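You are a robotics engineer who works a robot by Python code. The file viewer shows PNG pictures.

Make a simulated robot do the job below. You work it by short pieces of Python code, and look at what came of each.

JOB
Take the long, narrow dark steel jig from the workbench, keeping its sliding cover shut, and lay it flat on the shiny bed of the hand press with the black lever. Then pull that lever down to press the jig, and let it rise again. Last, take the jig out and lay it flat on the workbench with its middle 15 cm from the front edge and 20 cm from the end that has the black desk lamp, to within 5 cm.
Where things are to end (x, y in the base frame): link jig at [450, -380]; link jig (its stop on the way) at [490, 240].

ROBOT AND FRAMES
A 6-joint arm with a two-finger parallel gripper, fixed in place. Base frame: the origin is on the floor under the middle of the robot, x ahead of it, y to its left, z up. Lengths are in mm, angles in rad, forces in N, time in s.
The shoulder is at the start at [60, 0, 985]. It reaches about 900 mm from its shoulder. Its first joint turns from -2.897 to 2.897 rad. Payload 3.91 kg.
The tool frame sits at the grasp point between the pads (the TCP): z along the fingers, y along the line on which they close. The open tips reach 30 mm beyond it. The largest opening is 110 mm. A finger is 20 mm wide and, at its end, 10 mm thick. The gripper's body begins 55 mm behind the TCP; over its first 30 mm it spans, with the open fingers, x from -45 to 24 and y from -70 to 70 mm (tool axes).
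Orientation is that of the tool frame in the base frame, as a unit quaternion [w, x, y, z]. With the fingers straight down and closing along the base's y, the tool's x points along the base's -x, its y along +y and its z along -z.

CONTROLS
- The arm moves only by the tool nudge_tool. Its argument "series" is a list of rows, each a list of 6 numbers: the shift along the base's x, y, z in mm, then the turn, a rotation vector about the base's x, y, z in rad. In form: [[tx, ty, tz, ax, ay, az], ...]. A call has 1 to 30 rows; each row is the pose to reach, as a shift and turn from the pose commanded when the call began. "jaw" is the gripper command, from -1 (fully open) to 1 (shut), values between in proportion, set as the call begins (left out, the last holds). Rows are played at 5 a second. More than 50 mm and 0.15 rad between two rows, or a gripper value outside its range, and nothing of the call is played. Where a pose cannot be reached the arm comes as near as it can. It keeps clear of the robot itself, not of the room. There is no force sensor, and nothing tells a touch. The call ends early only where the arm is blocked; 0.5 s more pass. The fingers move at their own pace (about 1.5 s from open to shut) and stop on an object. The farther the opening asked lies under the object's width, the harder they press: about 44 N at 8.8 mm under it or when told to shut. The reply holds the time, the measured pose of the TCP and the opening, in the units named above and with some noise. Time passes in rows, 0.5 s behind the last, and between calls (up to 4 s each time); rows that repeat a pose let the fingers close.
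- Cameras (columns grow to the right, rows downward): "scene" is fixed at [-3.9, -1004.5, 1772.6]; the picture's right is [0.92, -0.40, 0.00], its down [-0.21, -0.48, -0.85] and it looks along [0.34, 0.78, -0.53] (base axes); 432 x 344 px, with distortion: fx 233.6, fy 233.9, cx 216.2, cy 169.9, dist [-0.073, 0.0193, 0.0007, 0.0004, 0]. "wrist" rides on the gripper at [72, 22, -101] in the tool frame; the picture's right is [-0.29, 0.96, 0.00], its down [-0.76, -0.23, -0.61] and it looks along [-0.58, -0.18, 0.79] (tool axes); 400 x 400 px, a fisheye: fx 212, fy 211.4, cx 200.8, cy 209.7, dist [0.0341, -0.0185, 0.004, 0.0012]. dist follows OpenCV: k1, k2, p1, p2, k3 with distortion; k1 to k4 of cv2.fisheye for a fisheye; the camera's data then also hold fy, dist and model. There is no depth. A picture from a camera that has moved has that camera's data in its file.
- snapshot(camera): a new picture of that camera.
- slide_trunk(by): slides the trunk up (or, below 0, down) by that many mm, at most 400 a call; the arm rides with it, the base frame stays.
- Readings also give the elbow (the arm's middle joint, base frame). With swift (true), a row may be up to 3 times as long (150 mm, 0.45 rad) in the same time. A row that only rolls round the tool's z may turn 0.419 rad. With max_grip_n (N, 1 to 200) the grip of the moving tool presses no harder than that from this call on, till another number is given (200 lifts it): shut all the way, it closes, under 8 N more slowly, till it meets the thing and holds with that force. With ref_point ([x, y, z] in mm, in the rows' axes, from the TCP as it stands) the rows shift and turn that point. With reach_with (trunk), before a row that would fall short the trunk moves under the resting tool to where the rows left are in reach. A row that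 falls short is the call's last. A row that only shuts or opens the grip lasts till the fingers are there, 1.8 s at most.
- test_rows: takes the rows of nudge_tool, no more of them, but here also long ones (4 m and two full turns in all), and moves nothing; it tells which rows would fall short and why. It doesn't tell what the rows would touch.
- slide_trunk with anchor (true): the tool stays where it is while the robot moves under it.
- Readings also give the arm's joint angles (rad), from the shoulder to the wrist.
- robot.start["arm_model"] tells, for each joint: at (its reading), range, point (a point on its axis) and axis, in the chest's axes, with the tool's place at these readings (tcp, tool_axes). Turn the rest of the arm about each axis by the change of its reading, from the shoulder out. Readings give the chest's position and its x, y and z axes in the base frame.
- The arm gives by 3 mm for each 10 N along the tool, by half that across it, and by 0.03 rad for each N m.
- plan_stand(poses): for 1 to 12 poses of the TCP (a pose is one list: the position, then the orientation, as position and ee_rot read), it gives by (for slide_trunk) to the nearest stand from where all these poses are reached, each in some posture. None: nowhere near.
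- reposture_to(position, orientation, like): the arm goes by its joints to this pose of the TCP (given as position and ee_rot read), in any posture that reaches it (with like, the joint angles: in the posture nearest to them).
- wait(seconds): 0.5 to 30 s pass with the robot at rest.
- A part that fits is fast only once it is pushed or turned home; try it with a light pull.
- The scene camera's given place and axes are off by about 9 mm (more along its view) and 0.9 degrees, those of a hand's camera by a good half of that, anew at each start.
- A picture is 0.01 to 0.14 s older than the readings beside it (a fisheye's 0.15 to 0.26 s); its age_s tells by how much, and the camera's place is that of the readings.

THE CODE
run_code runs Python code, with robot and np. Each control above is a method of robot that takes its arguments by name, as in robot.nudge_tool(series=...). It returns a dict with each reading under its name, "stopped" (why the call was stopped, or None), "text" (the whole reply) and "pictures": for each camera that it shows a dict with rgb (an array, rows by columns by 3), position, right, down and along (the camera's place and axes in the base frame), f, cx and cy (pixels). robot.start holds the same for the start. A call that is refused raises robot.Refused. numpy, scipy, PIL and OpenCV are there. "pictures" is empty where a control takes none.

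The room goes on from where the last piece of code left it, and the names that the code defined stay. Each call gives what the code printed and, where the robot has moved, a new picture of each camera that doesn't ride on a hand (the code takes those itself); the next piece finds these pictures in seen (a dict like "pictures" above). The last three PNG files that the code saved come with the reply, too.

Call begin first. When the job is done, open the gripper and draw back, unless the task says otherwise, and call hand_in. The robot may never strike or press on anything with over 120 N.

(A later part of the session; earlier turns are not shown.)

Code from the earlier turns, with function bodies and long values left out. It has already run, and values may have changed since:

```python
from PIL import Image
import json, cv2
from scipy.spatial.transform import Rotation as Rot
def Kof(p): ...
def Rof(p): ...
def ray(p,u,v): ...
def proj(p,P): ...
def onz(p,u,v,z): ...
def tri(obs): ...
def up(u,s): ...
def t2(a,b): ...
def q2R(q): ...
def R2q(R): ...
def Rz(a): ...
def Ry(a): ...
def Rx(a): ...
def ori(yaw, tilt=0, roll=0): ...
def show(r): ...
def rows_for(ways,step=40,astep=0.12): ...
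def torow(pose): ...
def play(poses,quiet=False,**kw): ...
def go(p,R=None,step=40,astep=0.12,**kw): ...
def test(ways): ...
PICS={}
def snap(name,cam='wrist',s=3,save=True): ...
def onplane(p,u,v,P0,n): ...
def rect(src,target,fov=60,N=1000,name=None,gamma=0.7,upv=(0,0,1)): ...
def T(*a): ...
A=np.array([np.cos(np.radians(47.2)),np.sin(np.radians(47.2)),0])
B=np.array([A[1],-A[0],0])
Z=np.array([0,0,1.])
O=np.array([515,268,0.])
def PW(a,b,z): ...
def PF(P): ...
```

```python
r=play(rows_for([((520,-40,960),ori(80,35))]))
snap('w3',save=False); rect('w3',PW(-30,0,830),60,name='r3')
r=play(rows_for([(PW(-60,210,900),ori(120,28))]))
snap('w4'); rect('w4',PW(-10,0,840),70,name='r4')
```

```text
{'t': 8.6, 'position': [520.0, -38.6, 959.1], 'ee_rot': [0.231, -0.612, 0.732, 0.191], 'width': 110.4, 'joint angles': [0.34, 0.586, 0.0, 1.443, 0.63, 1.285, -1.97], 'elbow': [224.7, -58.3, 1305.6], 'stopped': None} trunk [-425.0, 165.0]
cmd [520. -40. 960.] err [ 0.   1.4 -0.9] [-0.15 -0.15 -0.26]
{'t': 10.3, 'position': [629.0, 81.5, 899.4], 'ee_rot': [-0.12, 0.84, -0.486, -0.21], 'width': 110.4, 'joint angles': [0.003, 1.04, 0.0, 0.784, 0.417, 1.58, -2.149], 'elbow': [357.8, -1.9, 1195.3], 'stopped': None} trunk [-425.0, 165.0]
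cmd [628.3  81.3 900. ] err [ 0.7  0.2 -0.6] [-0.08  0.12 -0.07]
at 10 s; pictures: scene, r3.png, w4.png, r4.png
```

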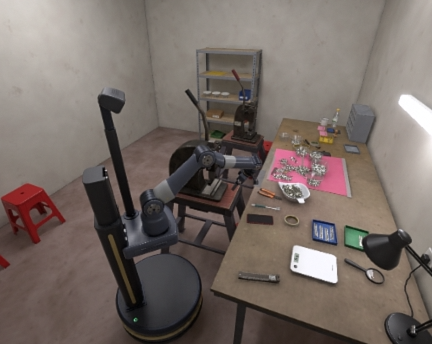

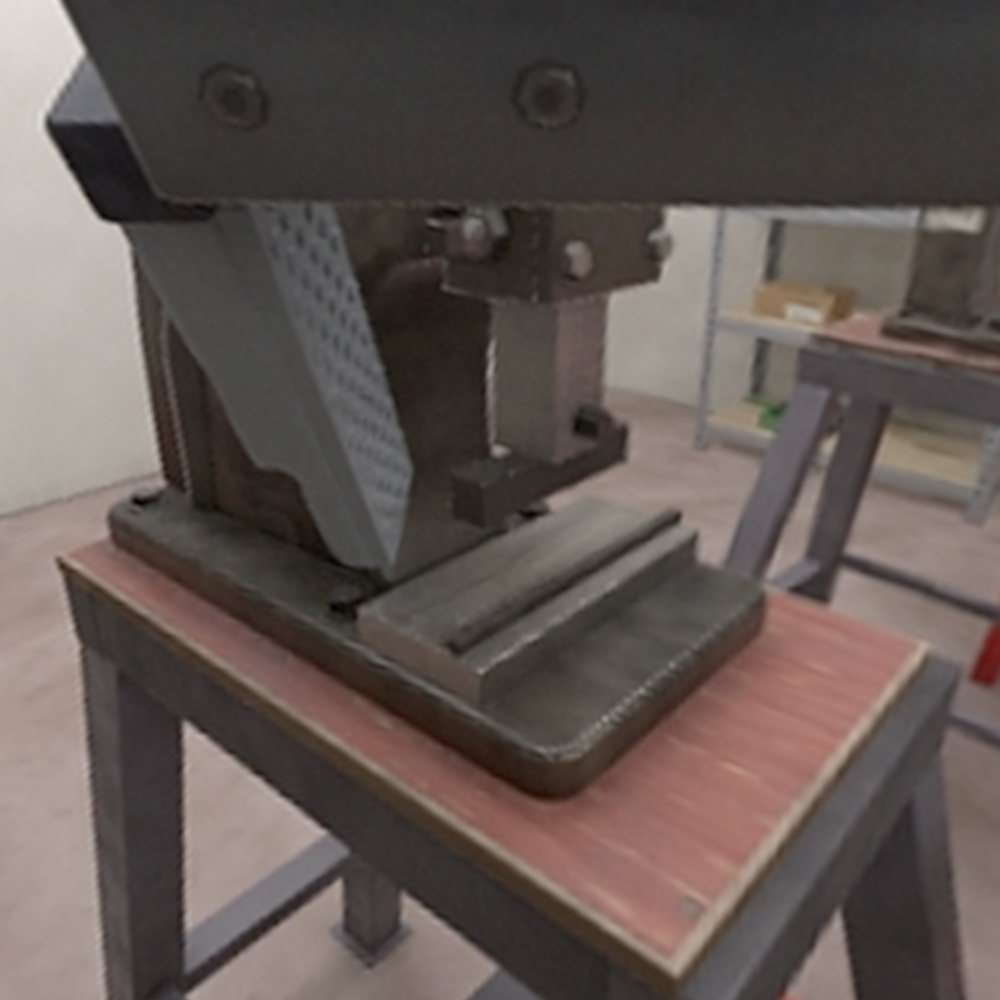

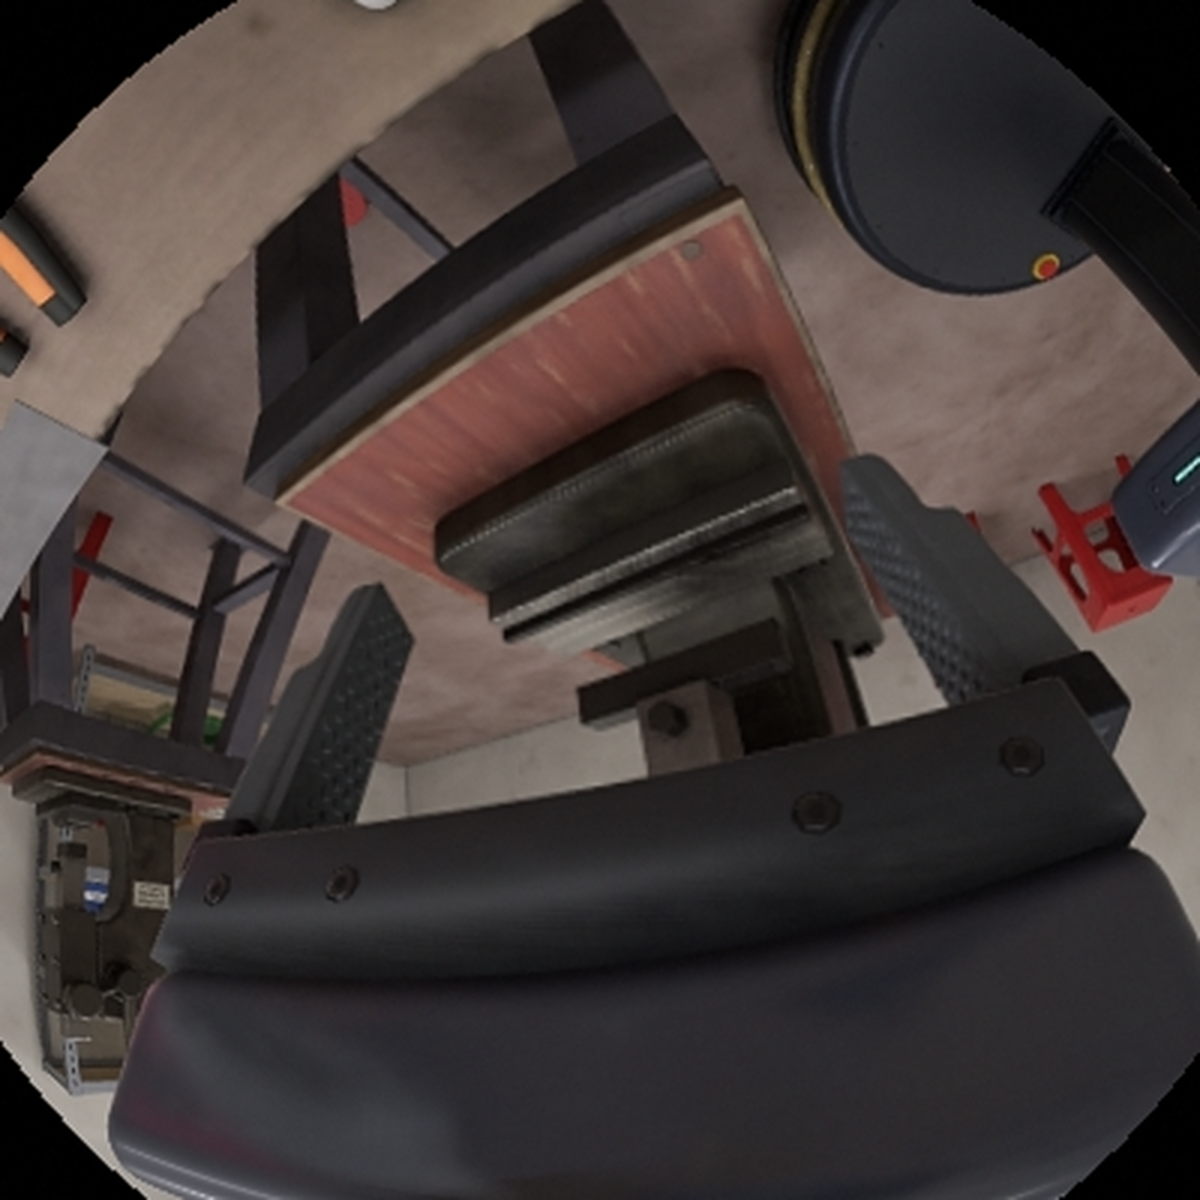

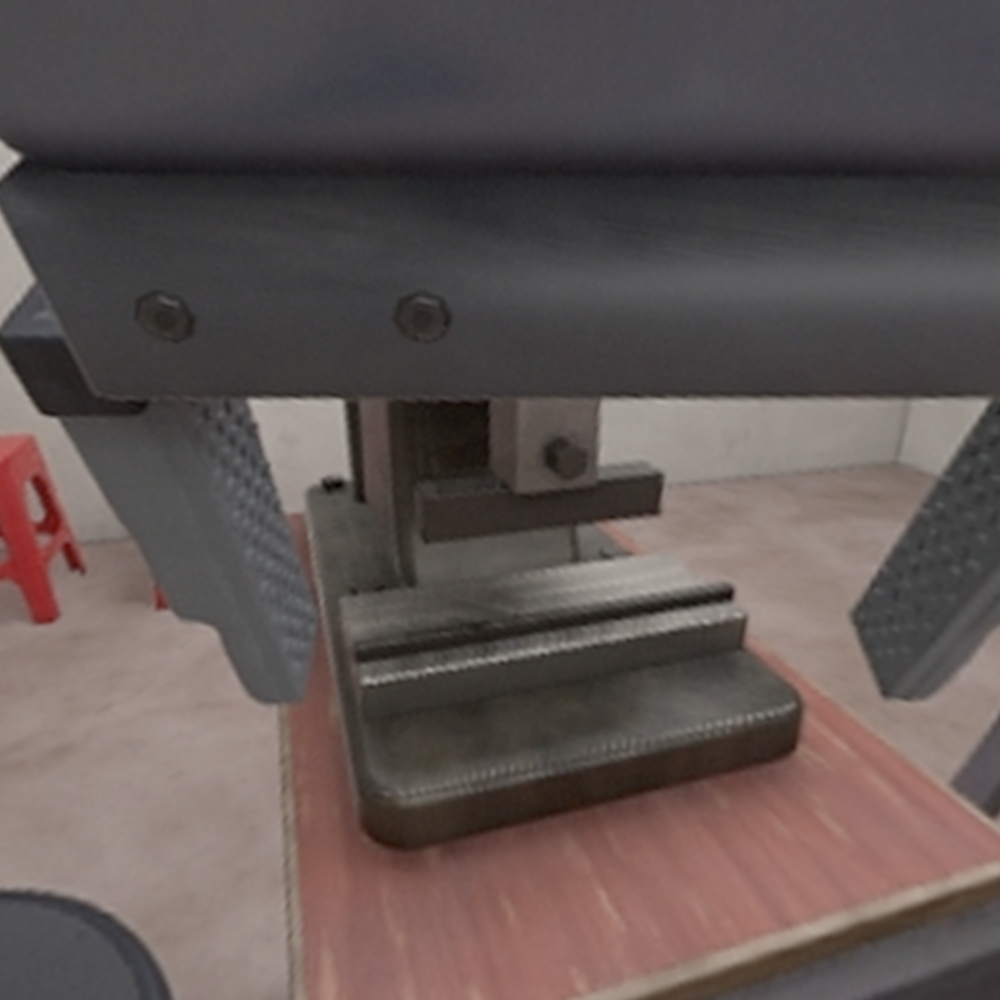

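```python
def TP(n,*a):
    X,e=T(*a); print(n,X,'PF',PF(X),e); return X
TP('bed near-back',('r1',422,645),('r2',416,672),('r3',358,609),('r4',340,598))
TP('bed near-front',('r1',504,675),('r2',541,688),('r3',481,672),('r4',362,684))
TP('bed far-front',('r1',587,556),('r2',576,584),('r3',697,531),('r4',746,614))
TP('bed far-back',('r3',590,497),('r4',667,553))
TP('rail near',('r2',514,678),('r3',457,649),('r4',357,655))
TP('rail far',('r3',680,513),('r4',733,592))
TP('bar near front bottom',('r2',503,589),('r3',483,529),('r4',424,543))
TP('bar near front top',('r2',503,560),('r3',483,486),('r4',423,499))
TP('bar near back top',('r2',476,558),('r3',451,474),('r4',415,484))
TP('bar far front bottom',('r3',626,459),('r4',660,513))
TP('bar far front top',('r3',628,425),('r4',663,473))
TP('ram near front bot',('r2',531,542),('r3',555,464),('r4',516,492))
TP('ram near back bot',('r2',479,538),('r3',494,445),('r4',491,470))
TP('ram bolt',('r2',550,515),('r3',596,425),('r4',568,460))
TP('guide',('r1',530,485),('r2',549,433),('r3',537,302))
TP('stand c',('r1',623,806),('r2',757,843),('r3',677,980))
TP('side bolt low',('r1',475,461),('r2',486,392),('r3',466,238))
```

```text
bed near-back [421.2 235.4 774.4] PF [-87.7 -46.7 774.4] [4.1, 1.4, 0.8, 2.2]
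bed near-front [483.1 178.3 774.1] PF [-87.5  37.5 774.1] [2.9, 1.2, 0.2, 2.0]
bed far-front [618.3 323.1 773.4] PF [110.6  38.4 773.4] [3.5, 0.7, 1.3, 3.0]
bed far-back [561.3 379.2 774.5] PF [113.  -41.6 774.5] [1.9, 1.9]
rail near [472.  191.2 779.1] PF [-85.6  20.6 779.1] [0.3, 0.6, 0.8]
rail far [610.3 332.3 781.9] PF [111.9  26.2 781.9] [0.9, 0.9]
bar near front bottom [485.4 228.4 823.7] PF [-49.2   5.2 823.7] [0.7, 1.4, 0.7]
bar near front top [485.5 228.9 845.4] PF [-48.7   4.9 845.4] [0.4, 0.9, 0.9]
bar near back top [471.  242.4 846. ] PF [-48.7 -14.9 846. ] [1.0, 0.4, 1.3]
bar far front bottom [571.6 317.9 824.2] PF [ 75.1   7.6 824.2] [1.2, 1.2]
bar far front top [571.5 317.5 845.6] PF [ 74.7   7.8 845.6] [1.7, 1.7]
ram near front bot [522.1 251.2 847.5] PF [ -7.5  16.6 847.5] [0.6, 1.1, 1.5]
ram near back bot [493.1 279.2 847.2] PF [ -6.7 -23.7 847.2] [0.1, 0.4, 0.3]
ram bolt [543.8 259.4 864.2] PF [ 13.3  27.  864.2] [0.9, 0.4, 1.2]
guide [512.6 218.8 933.3] PF [-37.7  31.7 933.3] [3.3, 2.5, 3.2]
stand c [549.7  63.3 720.2] PF [-126.6  164.5  720.2] [0.7, 0.8, 0.7]
side bolt low [476.3 235.8 956.9] PF [-49.9  -6.5 956.9] [3.7, 1.1, 3.4]
at 10 s; pictures: none, as the robot has not moved
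```

```python
r=play(rows_for([((560,-60,1000),ori(60,15)),((430,-400,930),ori(-30,0))]))
snap('w5'); rect('w5',(443,-477,760),50,name='r5',upv=(0.866,-0.5,0))
```

```text
{'t': 15.8, 'position': [430.6, -399.4, 929.5], 'ee_rot': [0.001, 0.259, 0.966, -0.001], 'width': 110.4, 'joint angles': [0.824, 0.775, 0.0, 1.108, 0.002, 1.257, -0.302], 'elbow': [216.1, -167.7, 1265.6], 'stopped': None} trunk [-425.0, 165.0]
cmd [ 430. -400.  930.] err [ 0.6  0.6 -0.5] [-0.14 -0.08 -0.02]
at 16 s; pictures: scene, w5.png, r5.png
```

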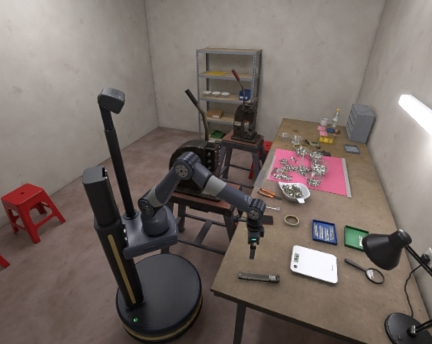

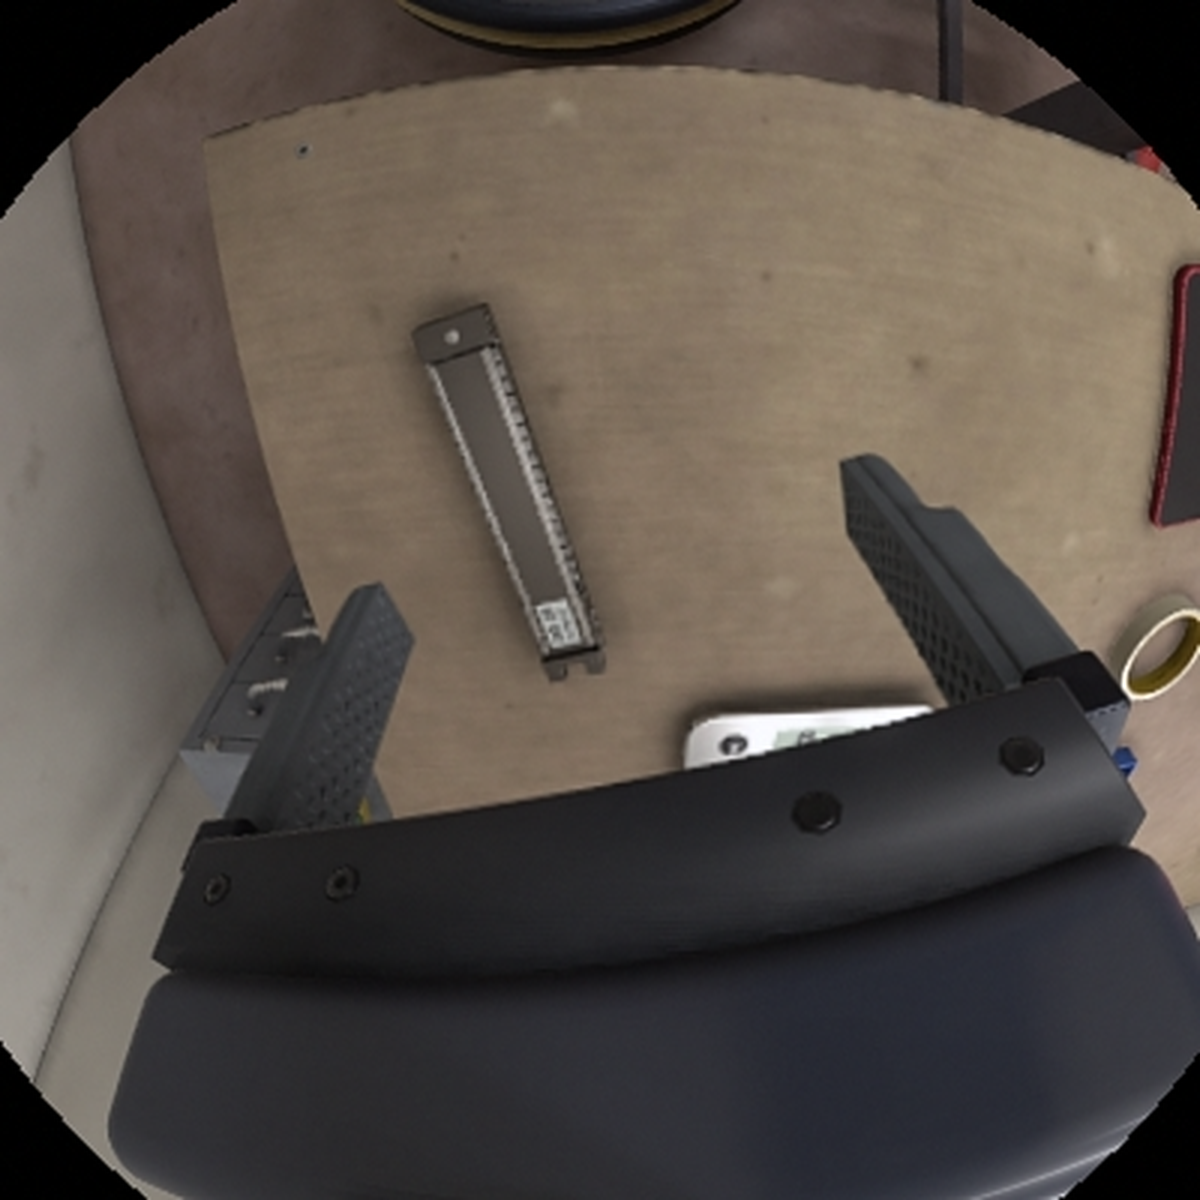

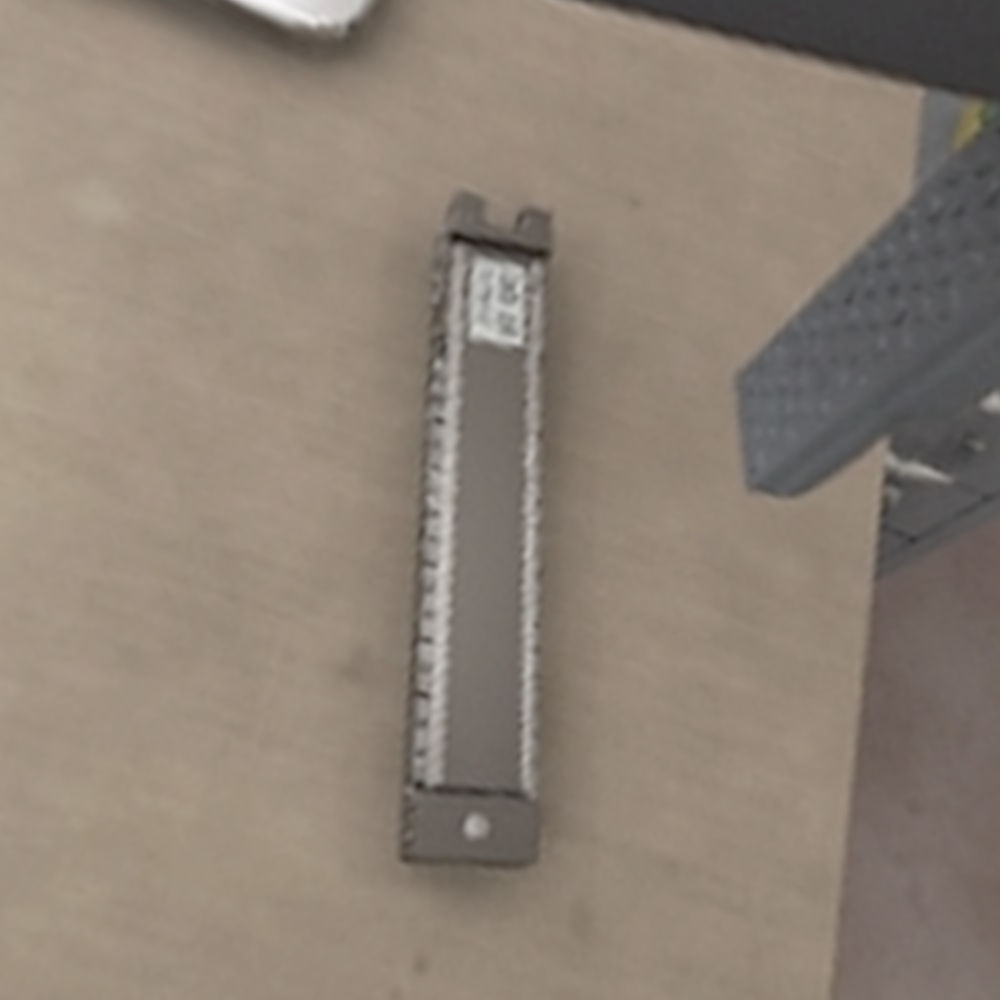

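```python
r=go((420,-465,830),ori(-30,0))
snap('w6',save=False); rect('w6',(430,-470,760),75,name='r6',upv=(0.866,-0.5,0))
r=play(rows_for([((440,-420,900),ori(-60,10)),((455,-400,820),ori(-105,25))]))
snap('w7'); rect('w7',(443,-477,760),70,name='r7')
```

```text
{'t': 16.9, 'position': [420.6, -466.1, 831.4], 'ee_rot': [0.001, 0.259, 0.966, 0.002], 'width': 110.4, 'joint angles': [0.913, 1.019, 0.0, 0.974, 0.003, 1.147, -0.391], 'elbow': [241.3, -232.8, 1200.3], 'stopped': None} trunk [-425.0, 165.0]
cmd [ 420. -465.  830.] err [ 0.6 -1.1  1.4] [ 0.19 -0.17 -0.02]
{'t': 19.7, 'position': [456.9, -398.8, 820.9], 'ee_rot': [0.132, 0.776, 0.593, -0.17], 'width': 110.4, 'joint angles': [0.648, 0.918, 0.0, 1.288, -0.552, 0.84, 1.543], 'elbow': [276.6, -161.5, 1229.7], 'stopped': None} trunk [-425.0, 165.0]
cmd [ 455. -400.  820.] err [1.9 1.2 0.9] [ 0.09 -0.22 -0.19]
at 20 s; pictures: scene, r6.png, w7.png, r7.png
```

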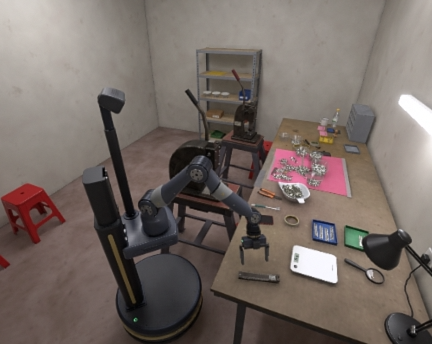

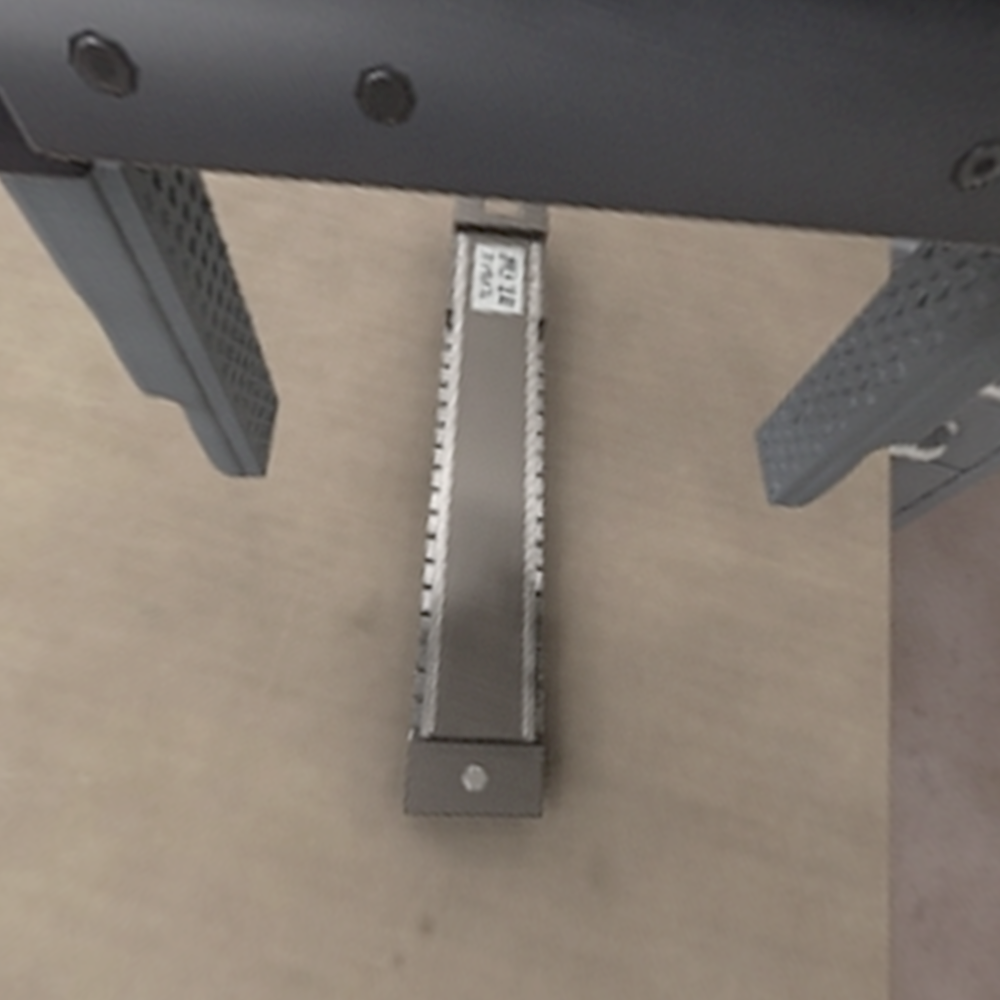

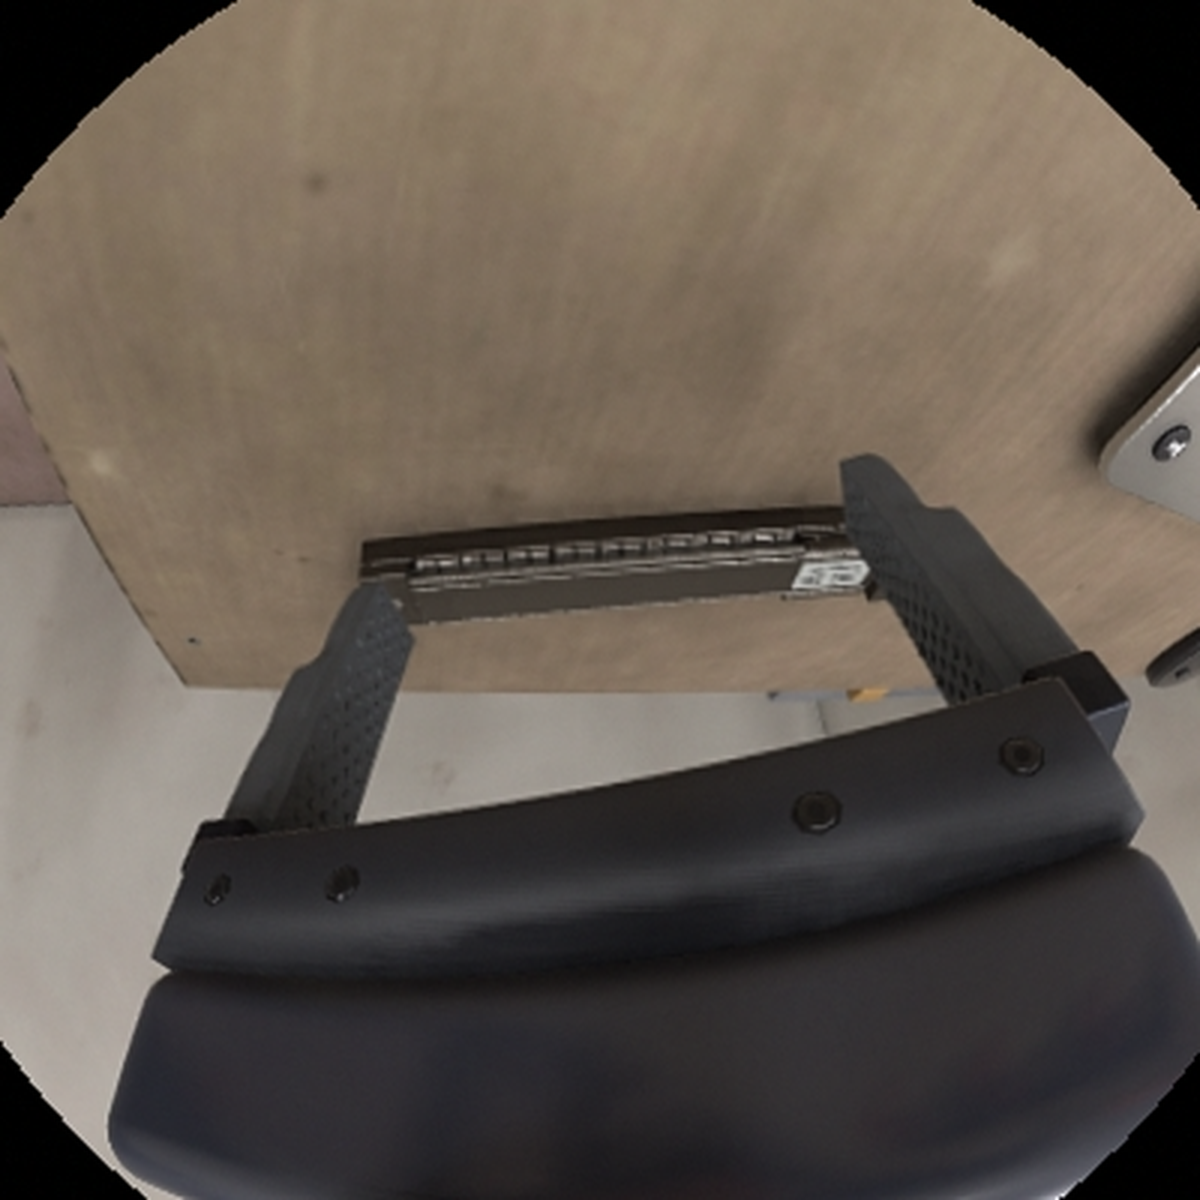

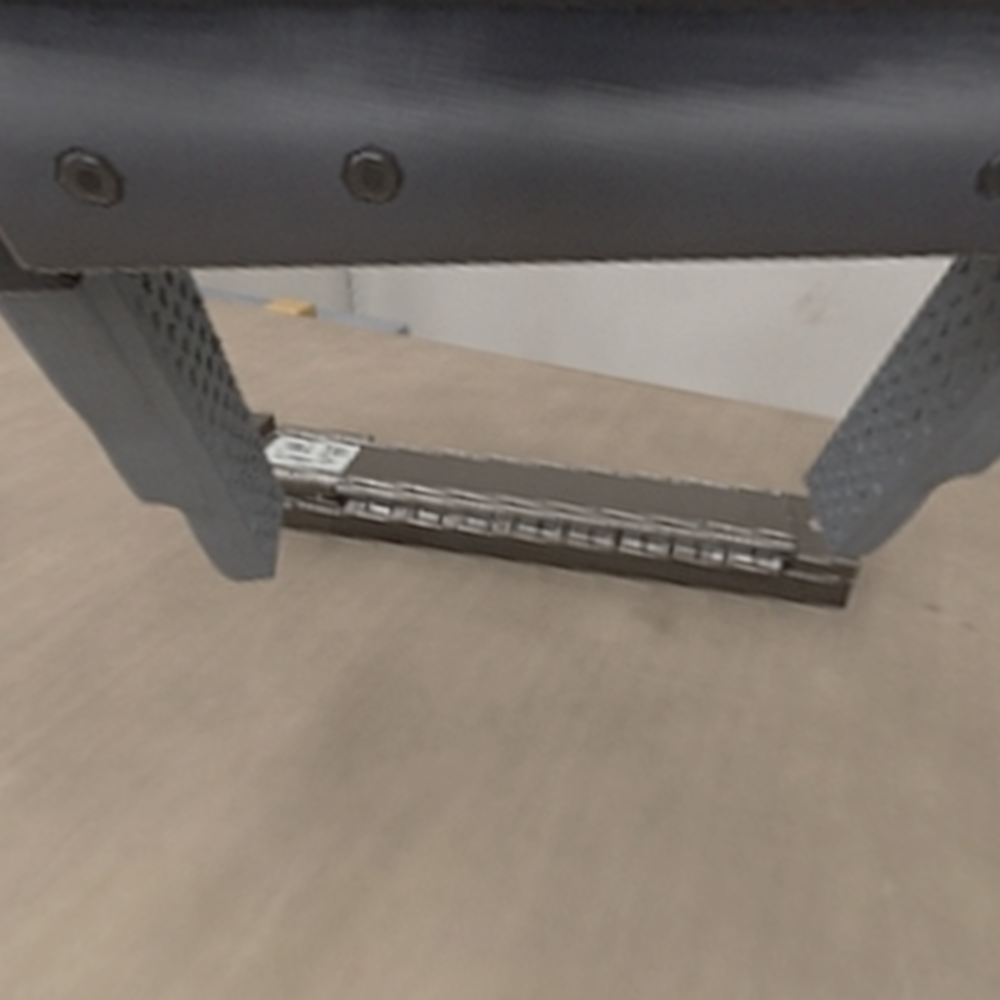

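```python
r=go((455,-450,850),ori(-110,45))
snap('w8',save=False); rect('w8',(443,-477,760),70,name='r8')
r=go((390,-400,850),ori(-55,45))
snap('w9',save=False); rect('w9',(430,-470,760),60,name='r9')
```

```text
{'t': 21.3, 'position': [455.5, -448.7, 848.7], 'ee_rot': [0.219, 0.757, 0.53, -0.313], 'width': 110.4, 'joint angles': [0.614, 0.977, 0.0, 1.208, -0.965, 0.976, 1.885], 'elbow': [291.7, -163.2, 1213.0], 'stopped': None} trunk [-425.0, 165.0]
cmd [ 455. -450.  850.] err [ 0.5  1.3 -1.3] [ 0.08 -0.02 -0.01]
{'t': 24.0, 'position': [389.7, -400.2, 849.7], 'ee_rot': [0.34, 0.43, 0.818, -0.177], 'width': 110.4, 'joint angles': [0.85, 0.677, 0.0, 1.852, -2.705, 0.188, 2.794], 'elbow': [193.4, -154.8, 1286.5], 'stopped': None} trunk [-425.0, 165.0]
cmd [ 390. -400.  850.] err [-0.3 -0.2 -0.3] [ 0.05 -0.16 -0.39]
at 24 s; pictures: scene, r8.png, r9.png
```

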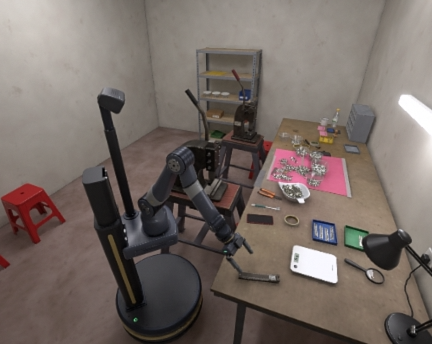

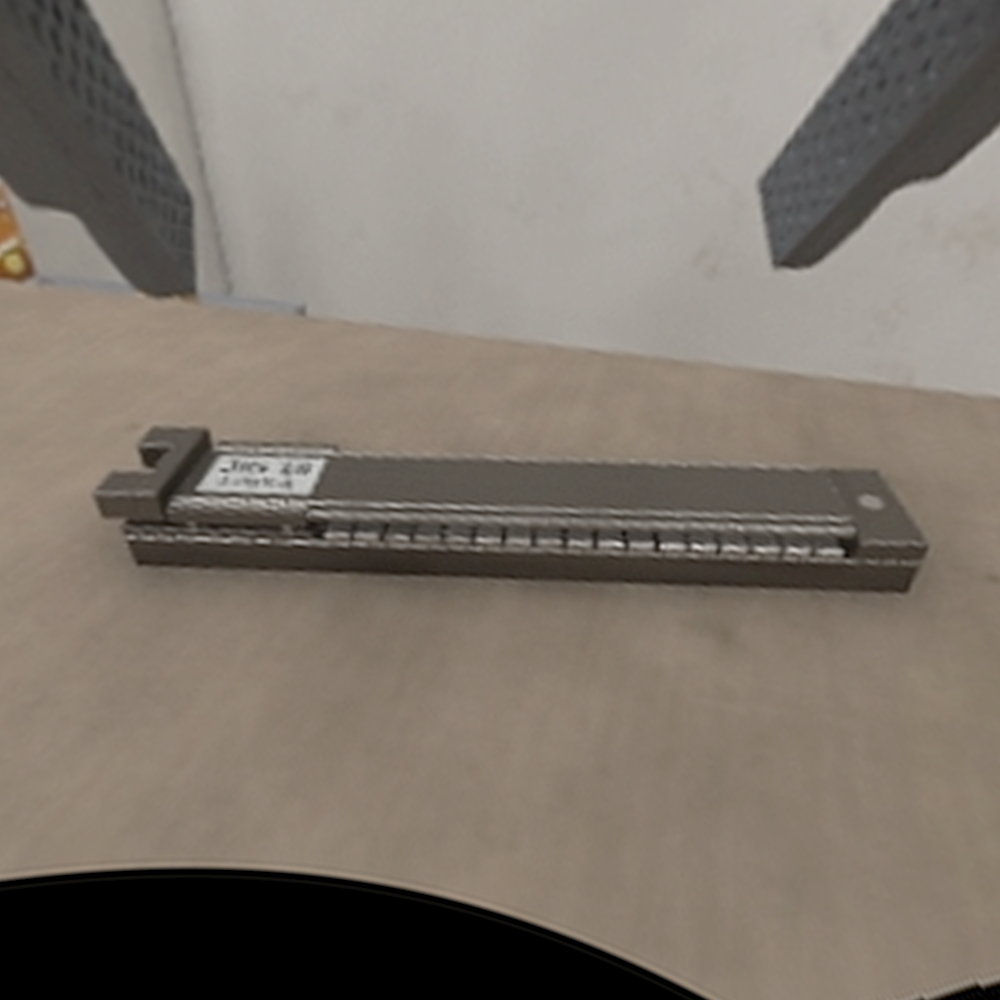

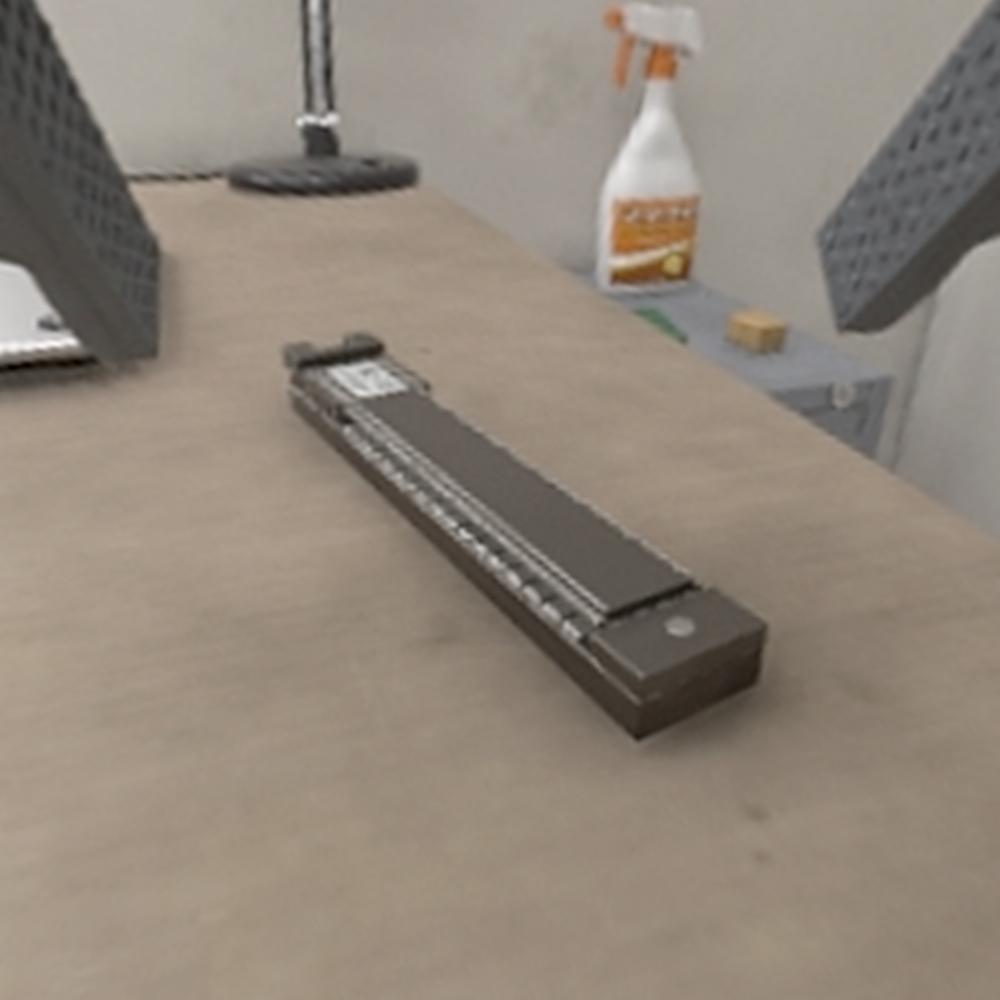

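```python
from scipy.optimize import least_squares
OBS={
'dot':[('r5',476,826),('r6',474,778),('r8',871,501),('r9',680,626)],
'nearL top':[('r6',405,813),('r8',929,548),('r9',641,679),('r7',860,566)],
'nearR top':[('r5',538,862),('r6',542,815),('r8',877,470),('r9',767,627)],
'nearL bot':[('r8',909,592),('r9',639,741),('r7',845,607)],
'farL bot':[('r8',136,565),('r9',293,405)],
'label nL':[('r5',470,340),('r6',471,311),('r8',312,496),('r9',358,398),('r7',343,472)],
'label nR':[('r5',523,347),('r6',521,315),('r8',325,459),('r9',409,389),('r7',360,446)],
'label fL':[('r5',475,260),('r6',476,243),('r8',195,491),('r9',326,369)],
'label fR':[('r5',526,268),('r6',524,247),('r8',219,454),('r9',371,361)],
'cover nL':[('r6',432,737),('r8',846,515),('r9',607,612)],
'cover nR':[('r6',523,738),('r8',829,472),('r9',692,581)],
'spot':[('r5',421,964),('r6',427,924),('r9',756,811)],
'forkL':[('r5',456,192),('r8',94,492),('r9',283,346)],
'bar nfb':[('r2',503,589),('r3',483,529),('r4',424,543)],
'bar nft':[('r2',503,560),('r3',483,486),('r4',423,499)],
'bar nbt':[('r2',476,558),('r3',451,474),('r4',415,484)],
'bar ffb':[('r3',626,459),('r4',660,513)],
'bar fft':[('r3',628,425),('r4',663,473)],
'ram nfb':[('r2',531,542),('r3',555,464),('r4',516,492)],
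'ram nbb':[('r2',479,538),('r3',494,445),('r4',491,470)],
'bed nb':[('r1',422,645),('r2',416,672),('r3',358,609),('r4',340,598)],
'bed nf':[('r1',504,675),('r2',541,688),('r3',481,672),('r4',362,684)],
'bed ff':[('r1',587,556),('r2',576,584),('r3',697,531),('r4',746,614)],
'bed fb':[('r3',590,497),('r4',667,553)],
'rail n':[('r2',514,678),('r3',457,649),('r4',357,655)],
'stand c':[('r1',623,806),('r2',757,843),('r3',677,980)],
'stand cf':[('r1',714,601),('r2',714,627),('r3',926,645)],
'stand cb':[('r1',184,615),('r2',33,714),('r3',57,558)],
'bolt b':[('r1',238,568),('r2',126,638),('r3',146,498),('r4',333,485)],
'guide':[('r1',530,485),('r2',549,433),('r3',537,302)],
}
def camray(n,u,v):
    o,d=ray(PICS[n],u,v); q=PICS['w'+n[1:]]; R=Rof(q); 
    U,_,Vt=np.linalg.svd(R); R=U@Vt
    return o,R,R.T@d
def fit(OBS):
    data={k:[camray(*x) for x in v] for k,v in OBS.items()}
    def pts(x):
        dR=Rot.from_rotvec(x[3:6]).as_matrix();res=[];P={}
        for k,v in data.items():
            Aa=np.zeros((3,3));b=np.zeros(3);rs=[]
            for o,R,dc in v:
                o2=o+R@x[:3];d=R@dR@dc;M=np.eye(3)-np.outer(d,d);Aa+=M;b+=M@o2;rs.append((o2,M))
            X=np.linalg.solve(Aa,b);P[k]=X
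            for o2,M in rs: res+=list(M@(X-o2)/np.linalg.norm(X-o2)*212/0.6)
        return np.array(res+list(x[:3]/3.5)+list(x[3:6]/0.006)),P
    s=least_squares(lambda x:pts(x)[0],np.zeros(6),loss='soft_l1',x_scale=[1,1,1,.003,.003,.003])
    print('rms',np.sqrt(np.mean(pts(np.zeros(6))[0]**2)),np.sqrt(np.mean(s.fun**2)),s.x.round(4),np.sqrt(np.diag(np.linalg.inv(s.jac.T@s.jac))).round(4))
    return s.x,pts(s.x)[1],pts(np.zeros(6))[1]
xc,P,P0=fit(OBS)
for k in P: print(k,P[k].round(1),PF(P[k]),(P[k]-P0[k]).round(1))
```

```text
rms 1.0300142859739834 0.7219460989682854 [ 4.1832 -0.8057  0.8097 -0.0091 -0.0048 -0.0044] [0.6759 0.6825 1.0105 0.0021 0.0028 0.0029]
dot [ 371.2 -424.3  770.3] [-605.7  364.9  770.3] [3.4 0.4 2.3]
nearL top [ 372.8 -408.   768.9] [-592.6  355.   768.9] [ 3.5 -0.4  2.3]
nearR top [ 356.4 -434.1  769.2] [-622.9  360.6  769.2] [3.6 0.6 2.4]
nearL bot [ 372.3 -408.2  754.5] [-593.1  354.7  754.5] [ 3.1 -1.4  1.8]
farL bot [ 532.6 -506.6  756.1] [-556.4  539.2  756.1] [1.  0.5 3. ]
label nL [ 490.4 -488.7  773.2] [-571.9  496.1  773.2] [2.  1.4 2.8]
label nR [ 482.5 -503.3  773. ] [-588.   500.2  773. ] [2.1 1.6 2.9]
label fL [ 514.6 -504.2  773. ] [-566.8  524.4  773. ] [1.4 1.9 3.1]
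label fR [ 506.4 -518.2  773.3] [-582.7  527.9  773.3] [1.6 2.  3.1]
cover nL [ 384.2 -421.1  772.1] [-594.5  372.2  772.1] [3.3 0.1 2.1]
cover nR [ 372.5 -438.   772.4] [-614.8  375.1  772.4] [3.4 0.4 2.3]
spot [ 349.2 -401.2  753.9] [-603.7  333.1  753.9] [3.5 0.6 1.9]
forkL [ 535.4 -507.5  777.4] [-555.1  541.9  777.4] [1.3 1.4 3. ]
bar nfb [484.6 227.3 827.3] [-50.5   5.4 827.3] [-0.8 -1.1  3.6]
bar nft [484.5 227.7 848.7] [-50.3   5.  848.7] [-1.  -1.2  3.3]
bar nbt [470.2 241.1 849.3] [-50.2 -14.6 849.3] [-0.8 -1.3  3.3]
bar ffb [570.4 314.4 829. ] [ 71.6   9.1 829. ] [-1.3 -3.5  4.8]
bar fft [570.1 314.1 850.1] [ 71.2   9.1 850.1] [-1.4 -3.4  4.5]
ram nfb [520.8 249.6 851.2] [ -9.6  16.8 851.2] [-1.3 -1.6  3.7]
ram nbb [492.2 277.3 850.9] [ -8.7 -23.1 850.9] [-0.9 -1.9  3.6]
bed nb [422.3 234.9 778.7] [-87.3 -45.5 778.7] [ 1.1 -0.5  4.3]
bed nf [483.3 178.1 778.6] [-87.4  37.8 778.6] [ 0.3 -0.1  4.4]
bed ff [617.7 320.8 779.7] [108.5  39.4 779.7] [-0.6 -2.3  6.3]
bed fb [560.7 374.5 780.7] [109.2 -38.8 780.7] [-0.6 -4.7  6.3]
rail n [471.6 190.7 782.9] [-86.2  20.7 782.9] [-0.4 -0.5  3.8]
stand c [550.5  65.8 723.6] [-124.2  163.4  723.6] [0.8 2.5 3.4]
stand cf [746.1 266.5 730.5] [155.9 170.6 730.5] [2.3 2.2 4.9]
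stand cb [192.  405.8 724.3] [-118.4 -330.6  724.3] [4.1 2.1 2.2]
bolt b [253.4 423.  762.2] [ -64.  -297.3  762.2] [ 4.1 -2.7  4.8]
guide [512.7 221.2 936.1] [-35.9  30.1 936.1] [0.1 2.3 2.8]
at 24 s; pictures: none, as the robot has not moved
```

```python
def corr(q):
    q=dict(q); R=Rof(q); U,_,Vt=np.linalg.svd(R); R=U@Vt
    q['position']=q['position']+R@xc[:3]; R2=R@Rot.from_rotvec(xc[3:6]).as_matrix()
    q['right'],q['down'],q['along']=R2.T; q['corr']=True; return q
RAW={k:v for k,v in PICS.items()}
def snap(name,cam='wrist',s=3,save=False):
    q=robot.snapshot(camera=cam)['pictures'][cam]; RAW[name]=q
    PICS[name]=corr(q) if cam=='wrist' else q
    if save: Image.fromarray(q['rgb']).resize((q['rgb'].shape[1]*s,q['rgb'].shape[0]*s),Image.LANCZOS).save(name+'.png')
    return PICS[name]
c5=corr(PICS['w5'])
pts=[onz(c5,up(u,3),up(v,3),754.5) for u,v in [(205,139),(400,88),(600,67),(900,95),(1120,157),(240,370),(298,570)]]
for x in pts: print(x.round(1),PF(x))
print('target',PF((450,-380,0)),'stop',PF((490,240,0)))
r=play(rows_for([((455,-450,900),ori(-110,45)),((440,-400,950),ori(-60,0)),((480,-150,1150),ori(0,0))]))
```

```text
[ 218.8 -422.2  754.5] [-707.7  251.6  754.5]
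[ 283.9 -357.3  754.5] [-615.8  255.3  754.5]
[ 339.8 -301.5  754.5] [-536.9  258.4  754.5]
[ 426.6 -216.5  754.5] [-415.6  264.3  754.5]
[ 510.8 -130.1  754.5] [-295.   267.4  754.5]
[ 296.2 -504.6  754.5] [-715.5  364.4  754.5]
[ 377.6 -585.5  754.5] [-719.6  479.1  754.5]
target [-519.6  392.6    0. ] stop [-37.5   0.7   0. ]
{'t': 29.9, 'position': [479.5, -148.8, 1151.1], 'ee_rot': [0.0, 0.0, 1.0, 0.0], 'width': 110.4, 'joint angles': [0.342, 0.382, 0.0, 1.035, 0.002, 1.723, -0.342], 'elbow': [160.7, -35.6, 1332.8], 'stopped': None} trunk [-425.0, 165.0]
cmd [ 480. -150. 1150.] err [-0.5  1.2  1.1] [0. 0. 0.]
at 30 s; pictures: scene
```

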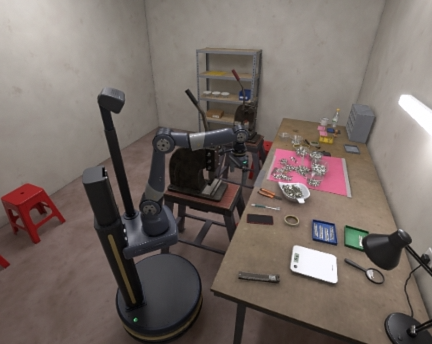

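```python
w1_=[((560,0,1300),ori(75,80))]
test(w1_)
test(w1_+[((740,160,1200),ori(100,55))])
```

```text
every row is in reach
would fall short: row 7 (row 7: joint 3 at its end (1 is at the shoulder); short by 108.0 mm and 0.297 rad; no clear posture reaches the last pose from here; with reach_with the robot looks for a place from which the rows are in reach)
at 30 s; pictures: scene
```

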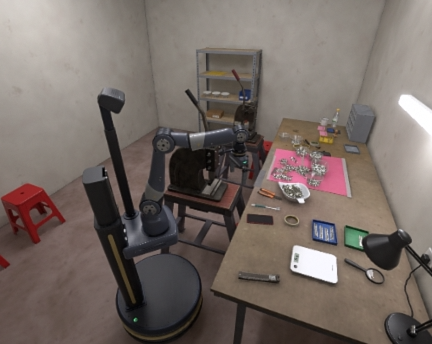

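```python
r=play(rows_for(w1_))
snap('w10'); rect('w10',PW(60,-80,1230),80,name='r10')
w2_=[((700,180,1220),ori(90,68))]
test(w2_)
```

```text
{'t': 33.6, 'position': [560.1, 2.0, 1300.1], 'ee_rot': [0.509, -0.468, 0.607, 0.392], 'width': 110.4, 'joint angles': [0.408, 0.511, 0.0, 0.913, 1.415, 1.744, -1.452], 'elbow': [197.3, -61.8, 1315.6], 'stopped': None} trunk [-425.0, 165.0]
cmd [ 560.    0. 1300.] err [0.1 2.  0.1] [-0.07 -0.01  0.24]
would fall short: row 2 (row 2: joint 3 at its end (1 is at the shoulder); short by 19.0 mm and 0.035 rad; the last pose is in reach with the trunk moved by 50.0 mm; with reach_with the robot looks for a place from which the rows are in reach)
at 34 s; pictures: scene, r10.png
```

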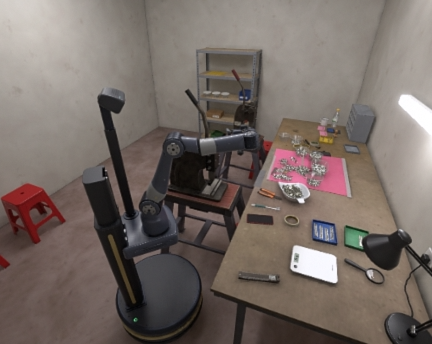

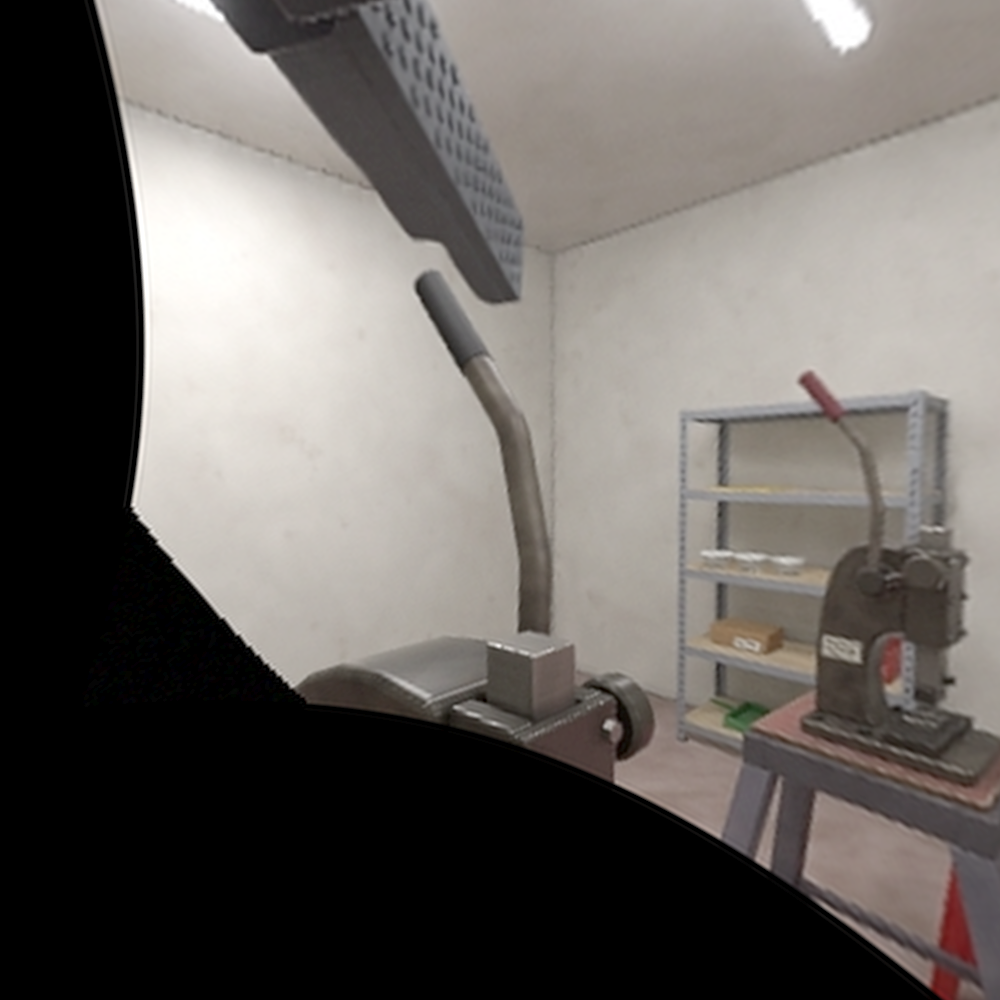

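```python
r=robot.slide_trunk(by=160,anchor=True); show(r)
w2_=[((700,180,1260),ori(90,60))]
test(w2_)
w3_=[(PW(140,90,1230),ori(90,35))]
test(w2_+w3_)
```

```text
{'t': 36.7, 'position': [560.6, 0.8, 1298.8], 'ee_rot': [0.508, -0.468, 0.608, 0.392], 'width': 110.4, 'joint angles': [0.408, 0.588, 0.0, 1.286, 1.358, 1.658, -1.897], 'elbow': [220.1, -72.4, 1464.9], 'stopped': None} trunk [-585.0, 5.0]
every row is in reach
every row is in reach
at 37 s; pictures: scene
```

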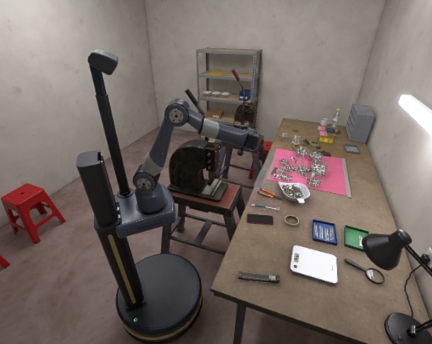

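```python
r=play(rows_for(w2_))
snap('w11'); rect('w11',PW(80,-90,1260),85,name='r11')
r=play(rows_for(w3_))
snap('w12',save=True); rect('w12',PW(80,-60,1100),70,name='r12')
```

```text
{'t': 39.1, 'position': [700.9, 179.4, 1262.8], 'ee_rot': [-0.352, 0.613, -0.613, -0.353], 'width': 110.4, 'joint angles': [-0.003, 1.056, 0.0, 0.379, 1.049, 1.637, -1.452], 'elbow': [361.6, 0.9, 1353.6], 'stopped': None} trunk [-585.0, 5.0]
cmd [ 700.  180. 1260.] err [ 0.9 -0.6  2.8] [-0.2   0.07  0.04]
{'t': 40.4, 'position': [675.7, 311.2, 1229.9], 'ee_rot': [-0.212, 0.675, -0.674, -0.211], 'width': 110.4, 'joint angles': [-0.302, 1.11, 0.0, 0.173, 0.579, 1.639, -1.164], 'elbow': [355.8, 91.3, 1336.6], 'stopped': None} trunk [-585.0, 5.0]
cmd [ 676.2  309.6 1230. ] err [-0.5  1.6 -0.1] [-0.18 -0.1   0.05]
at 40 s; pictures: scene, r11.png, w12.png, r12.png
```

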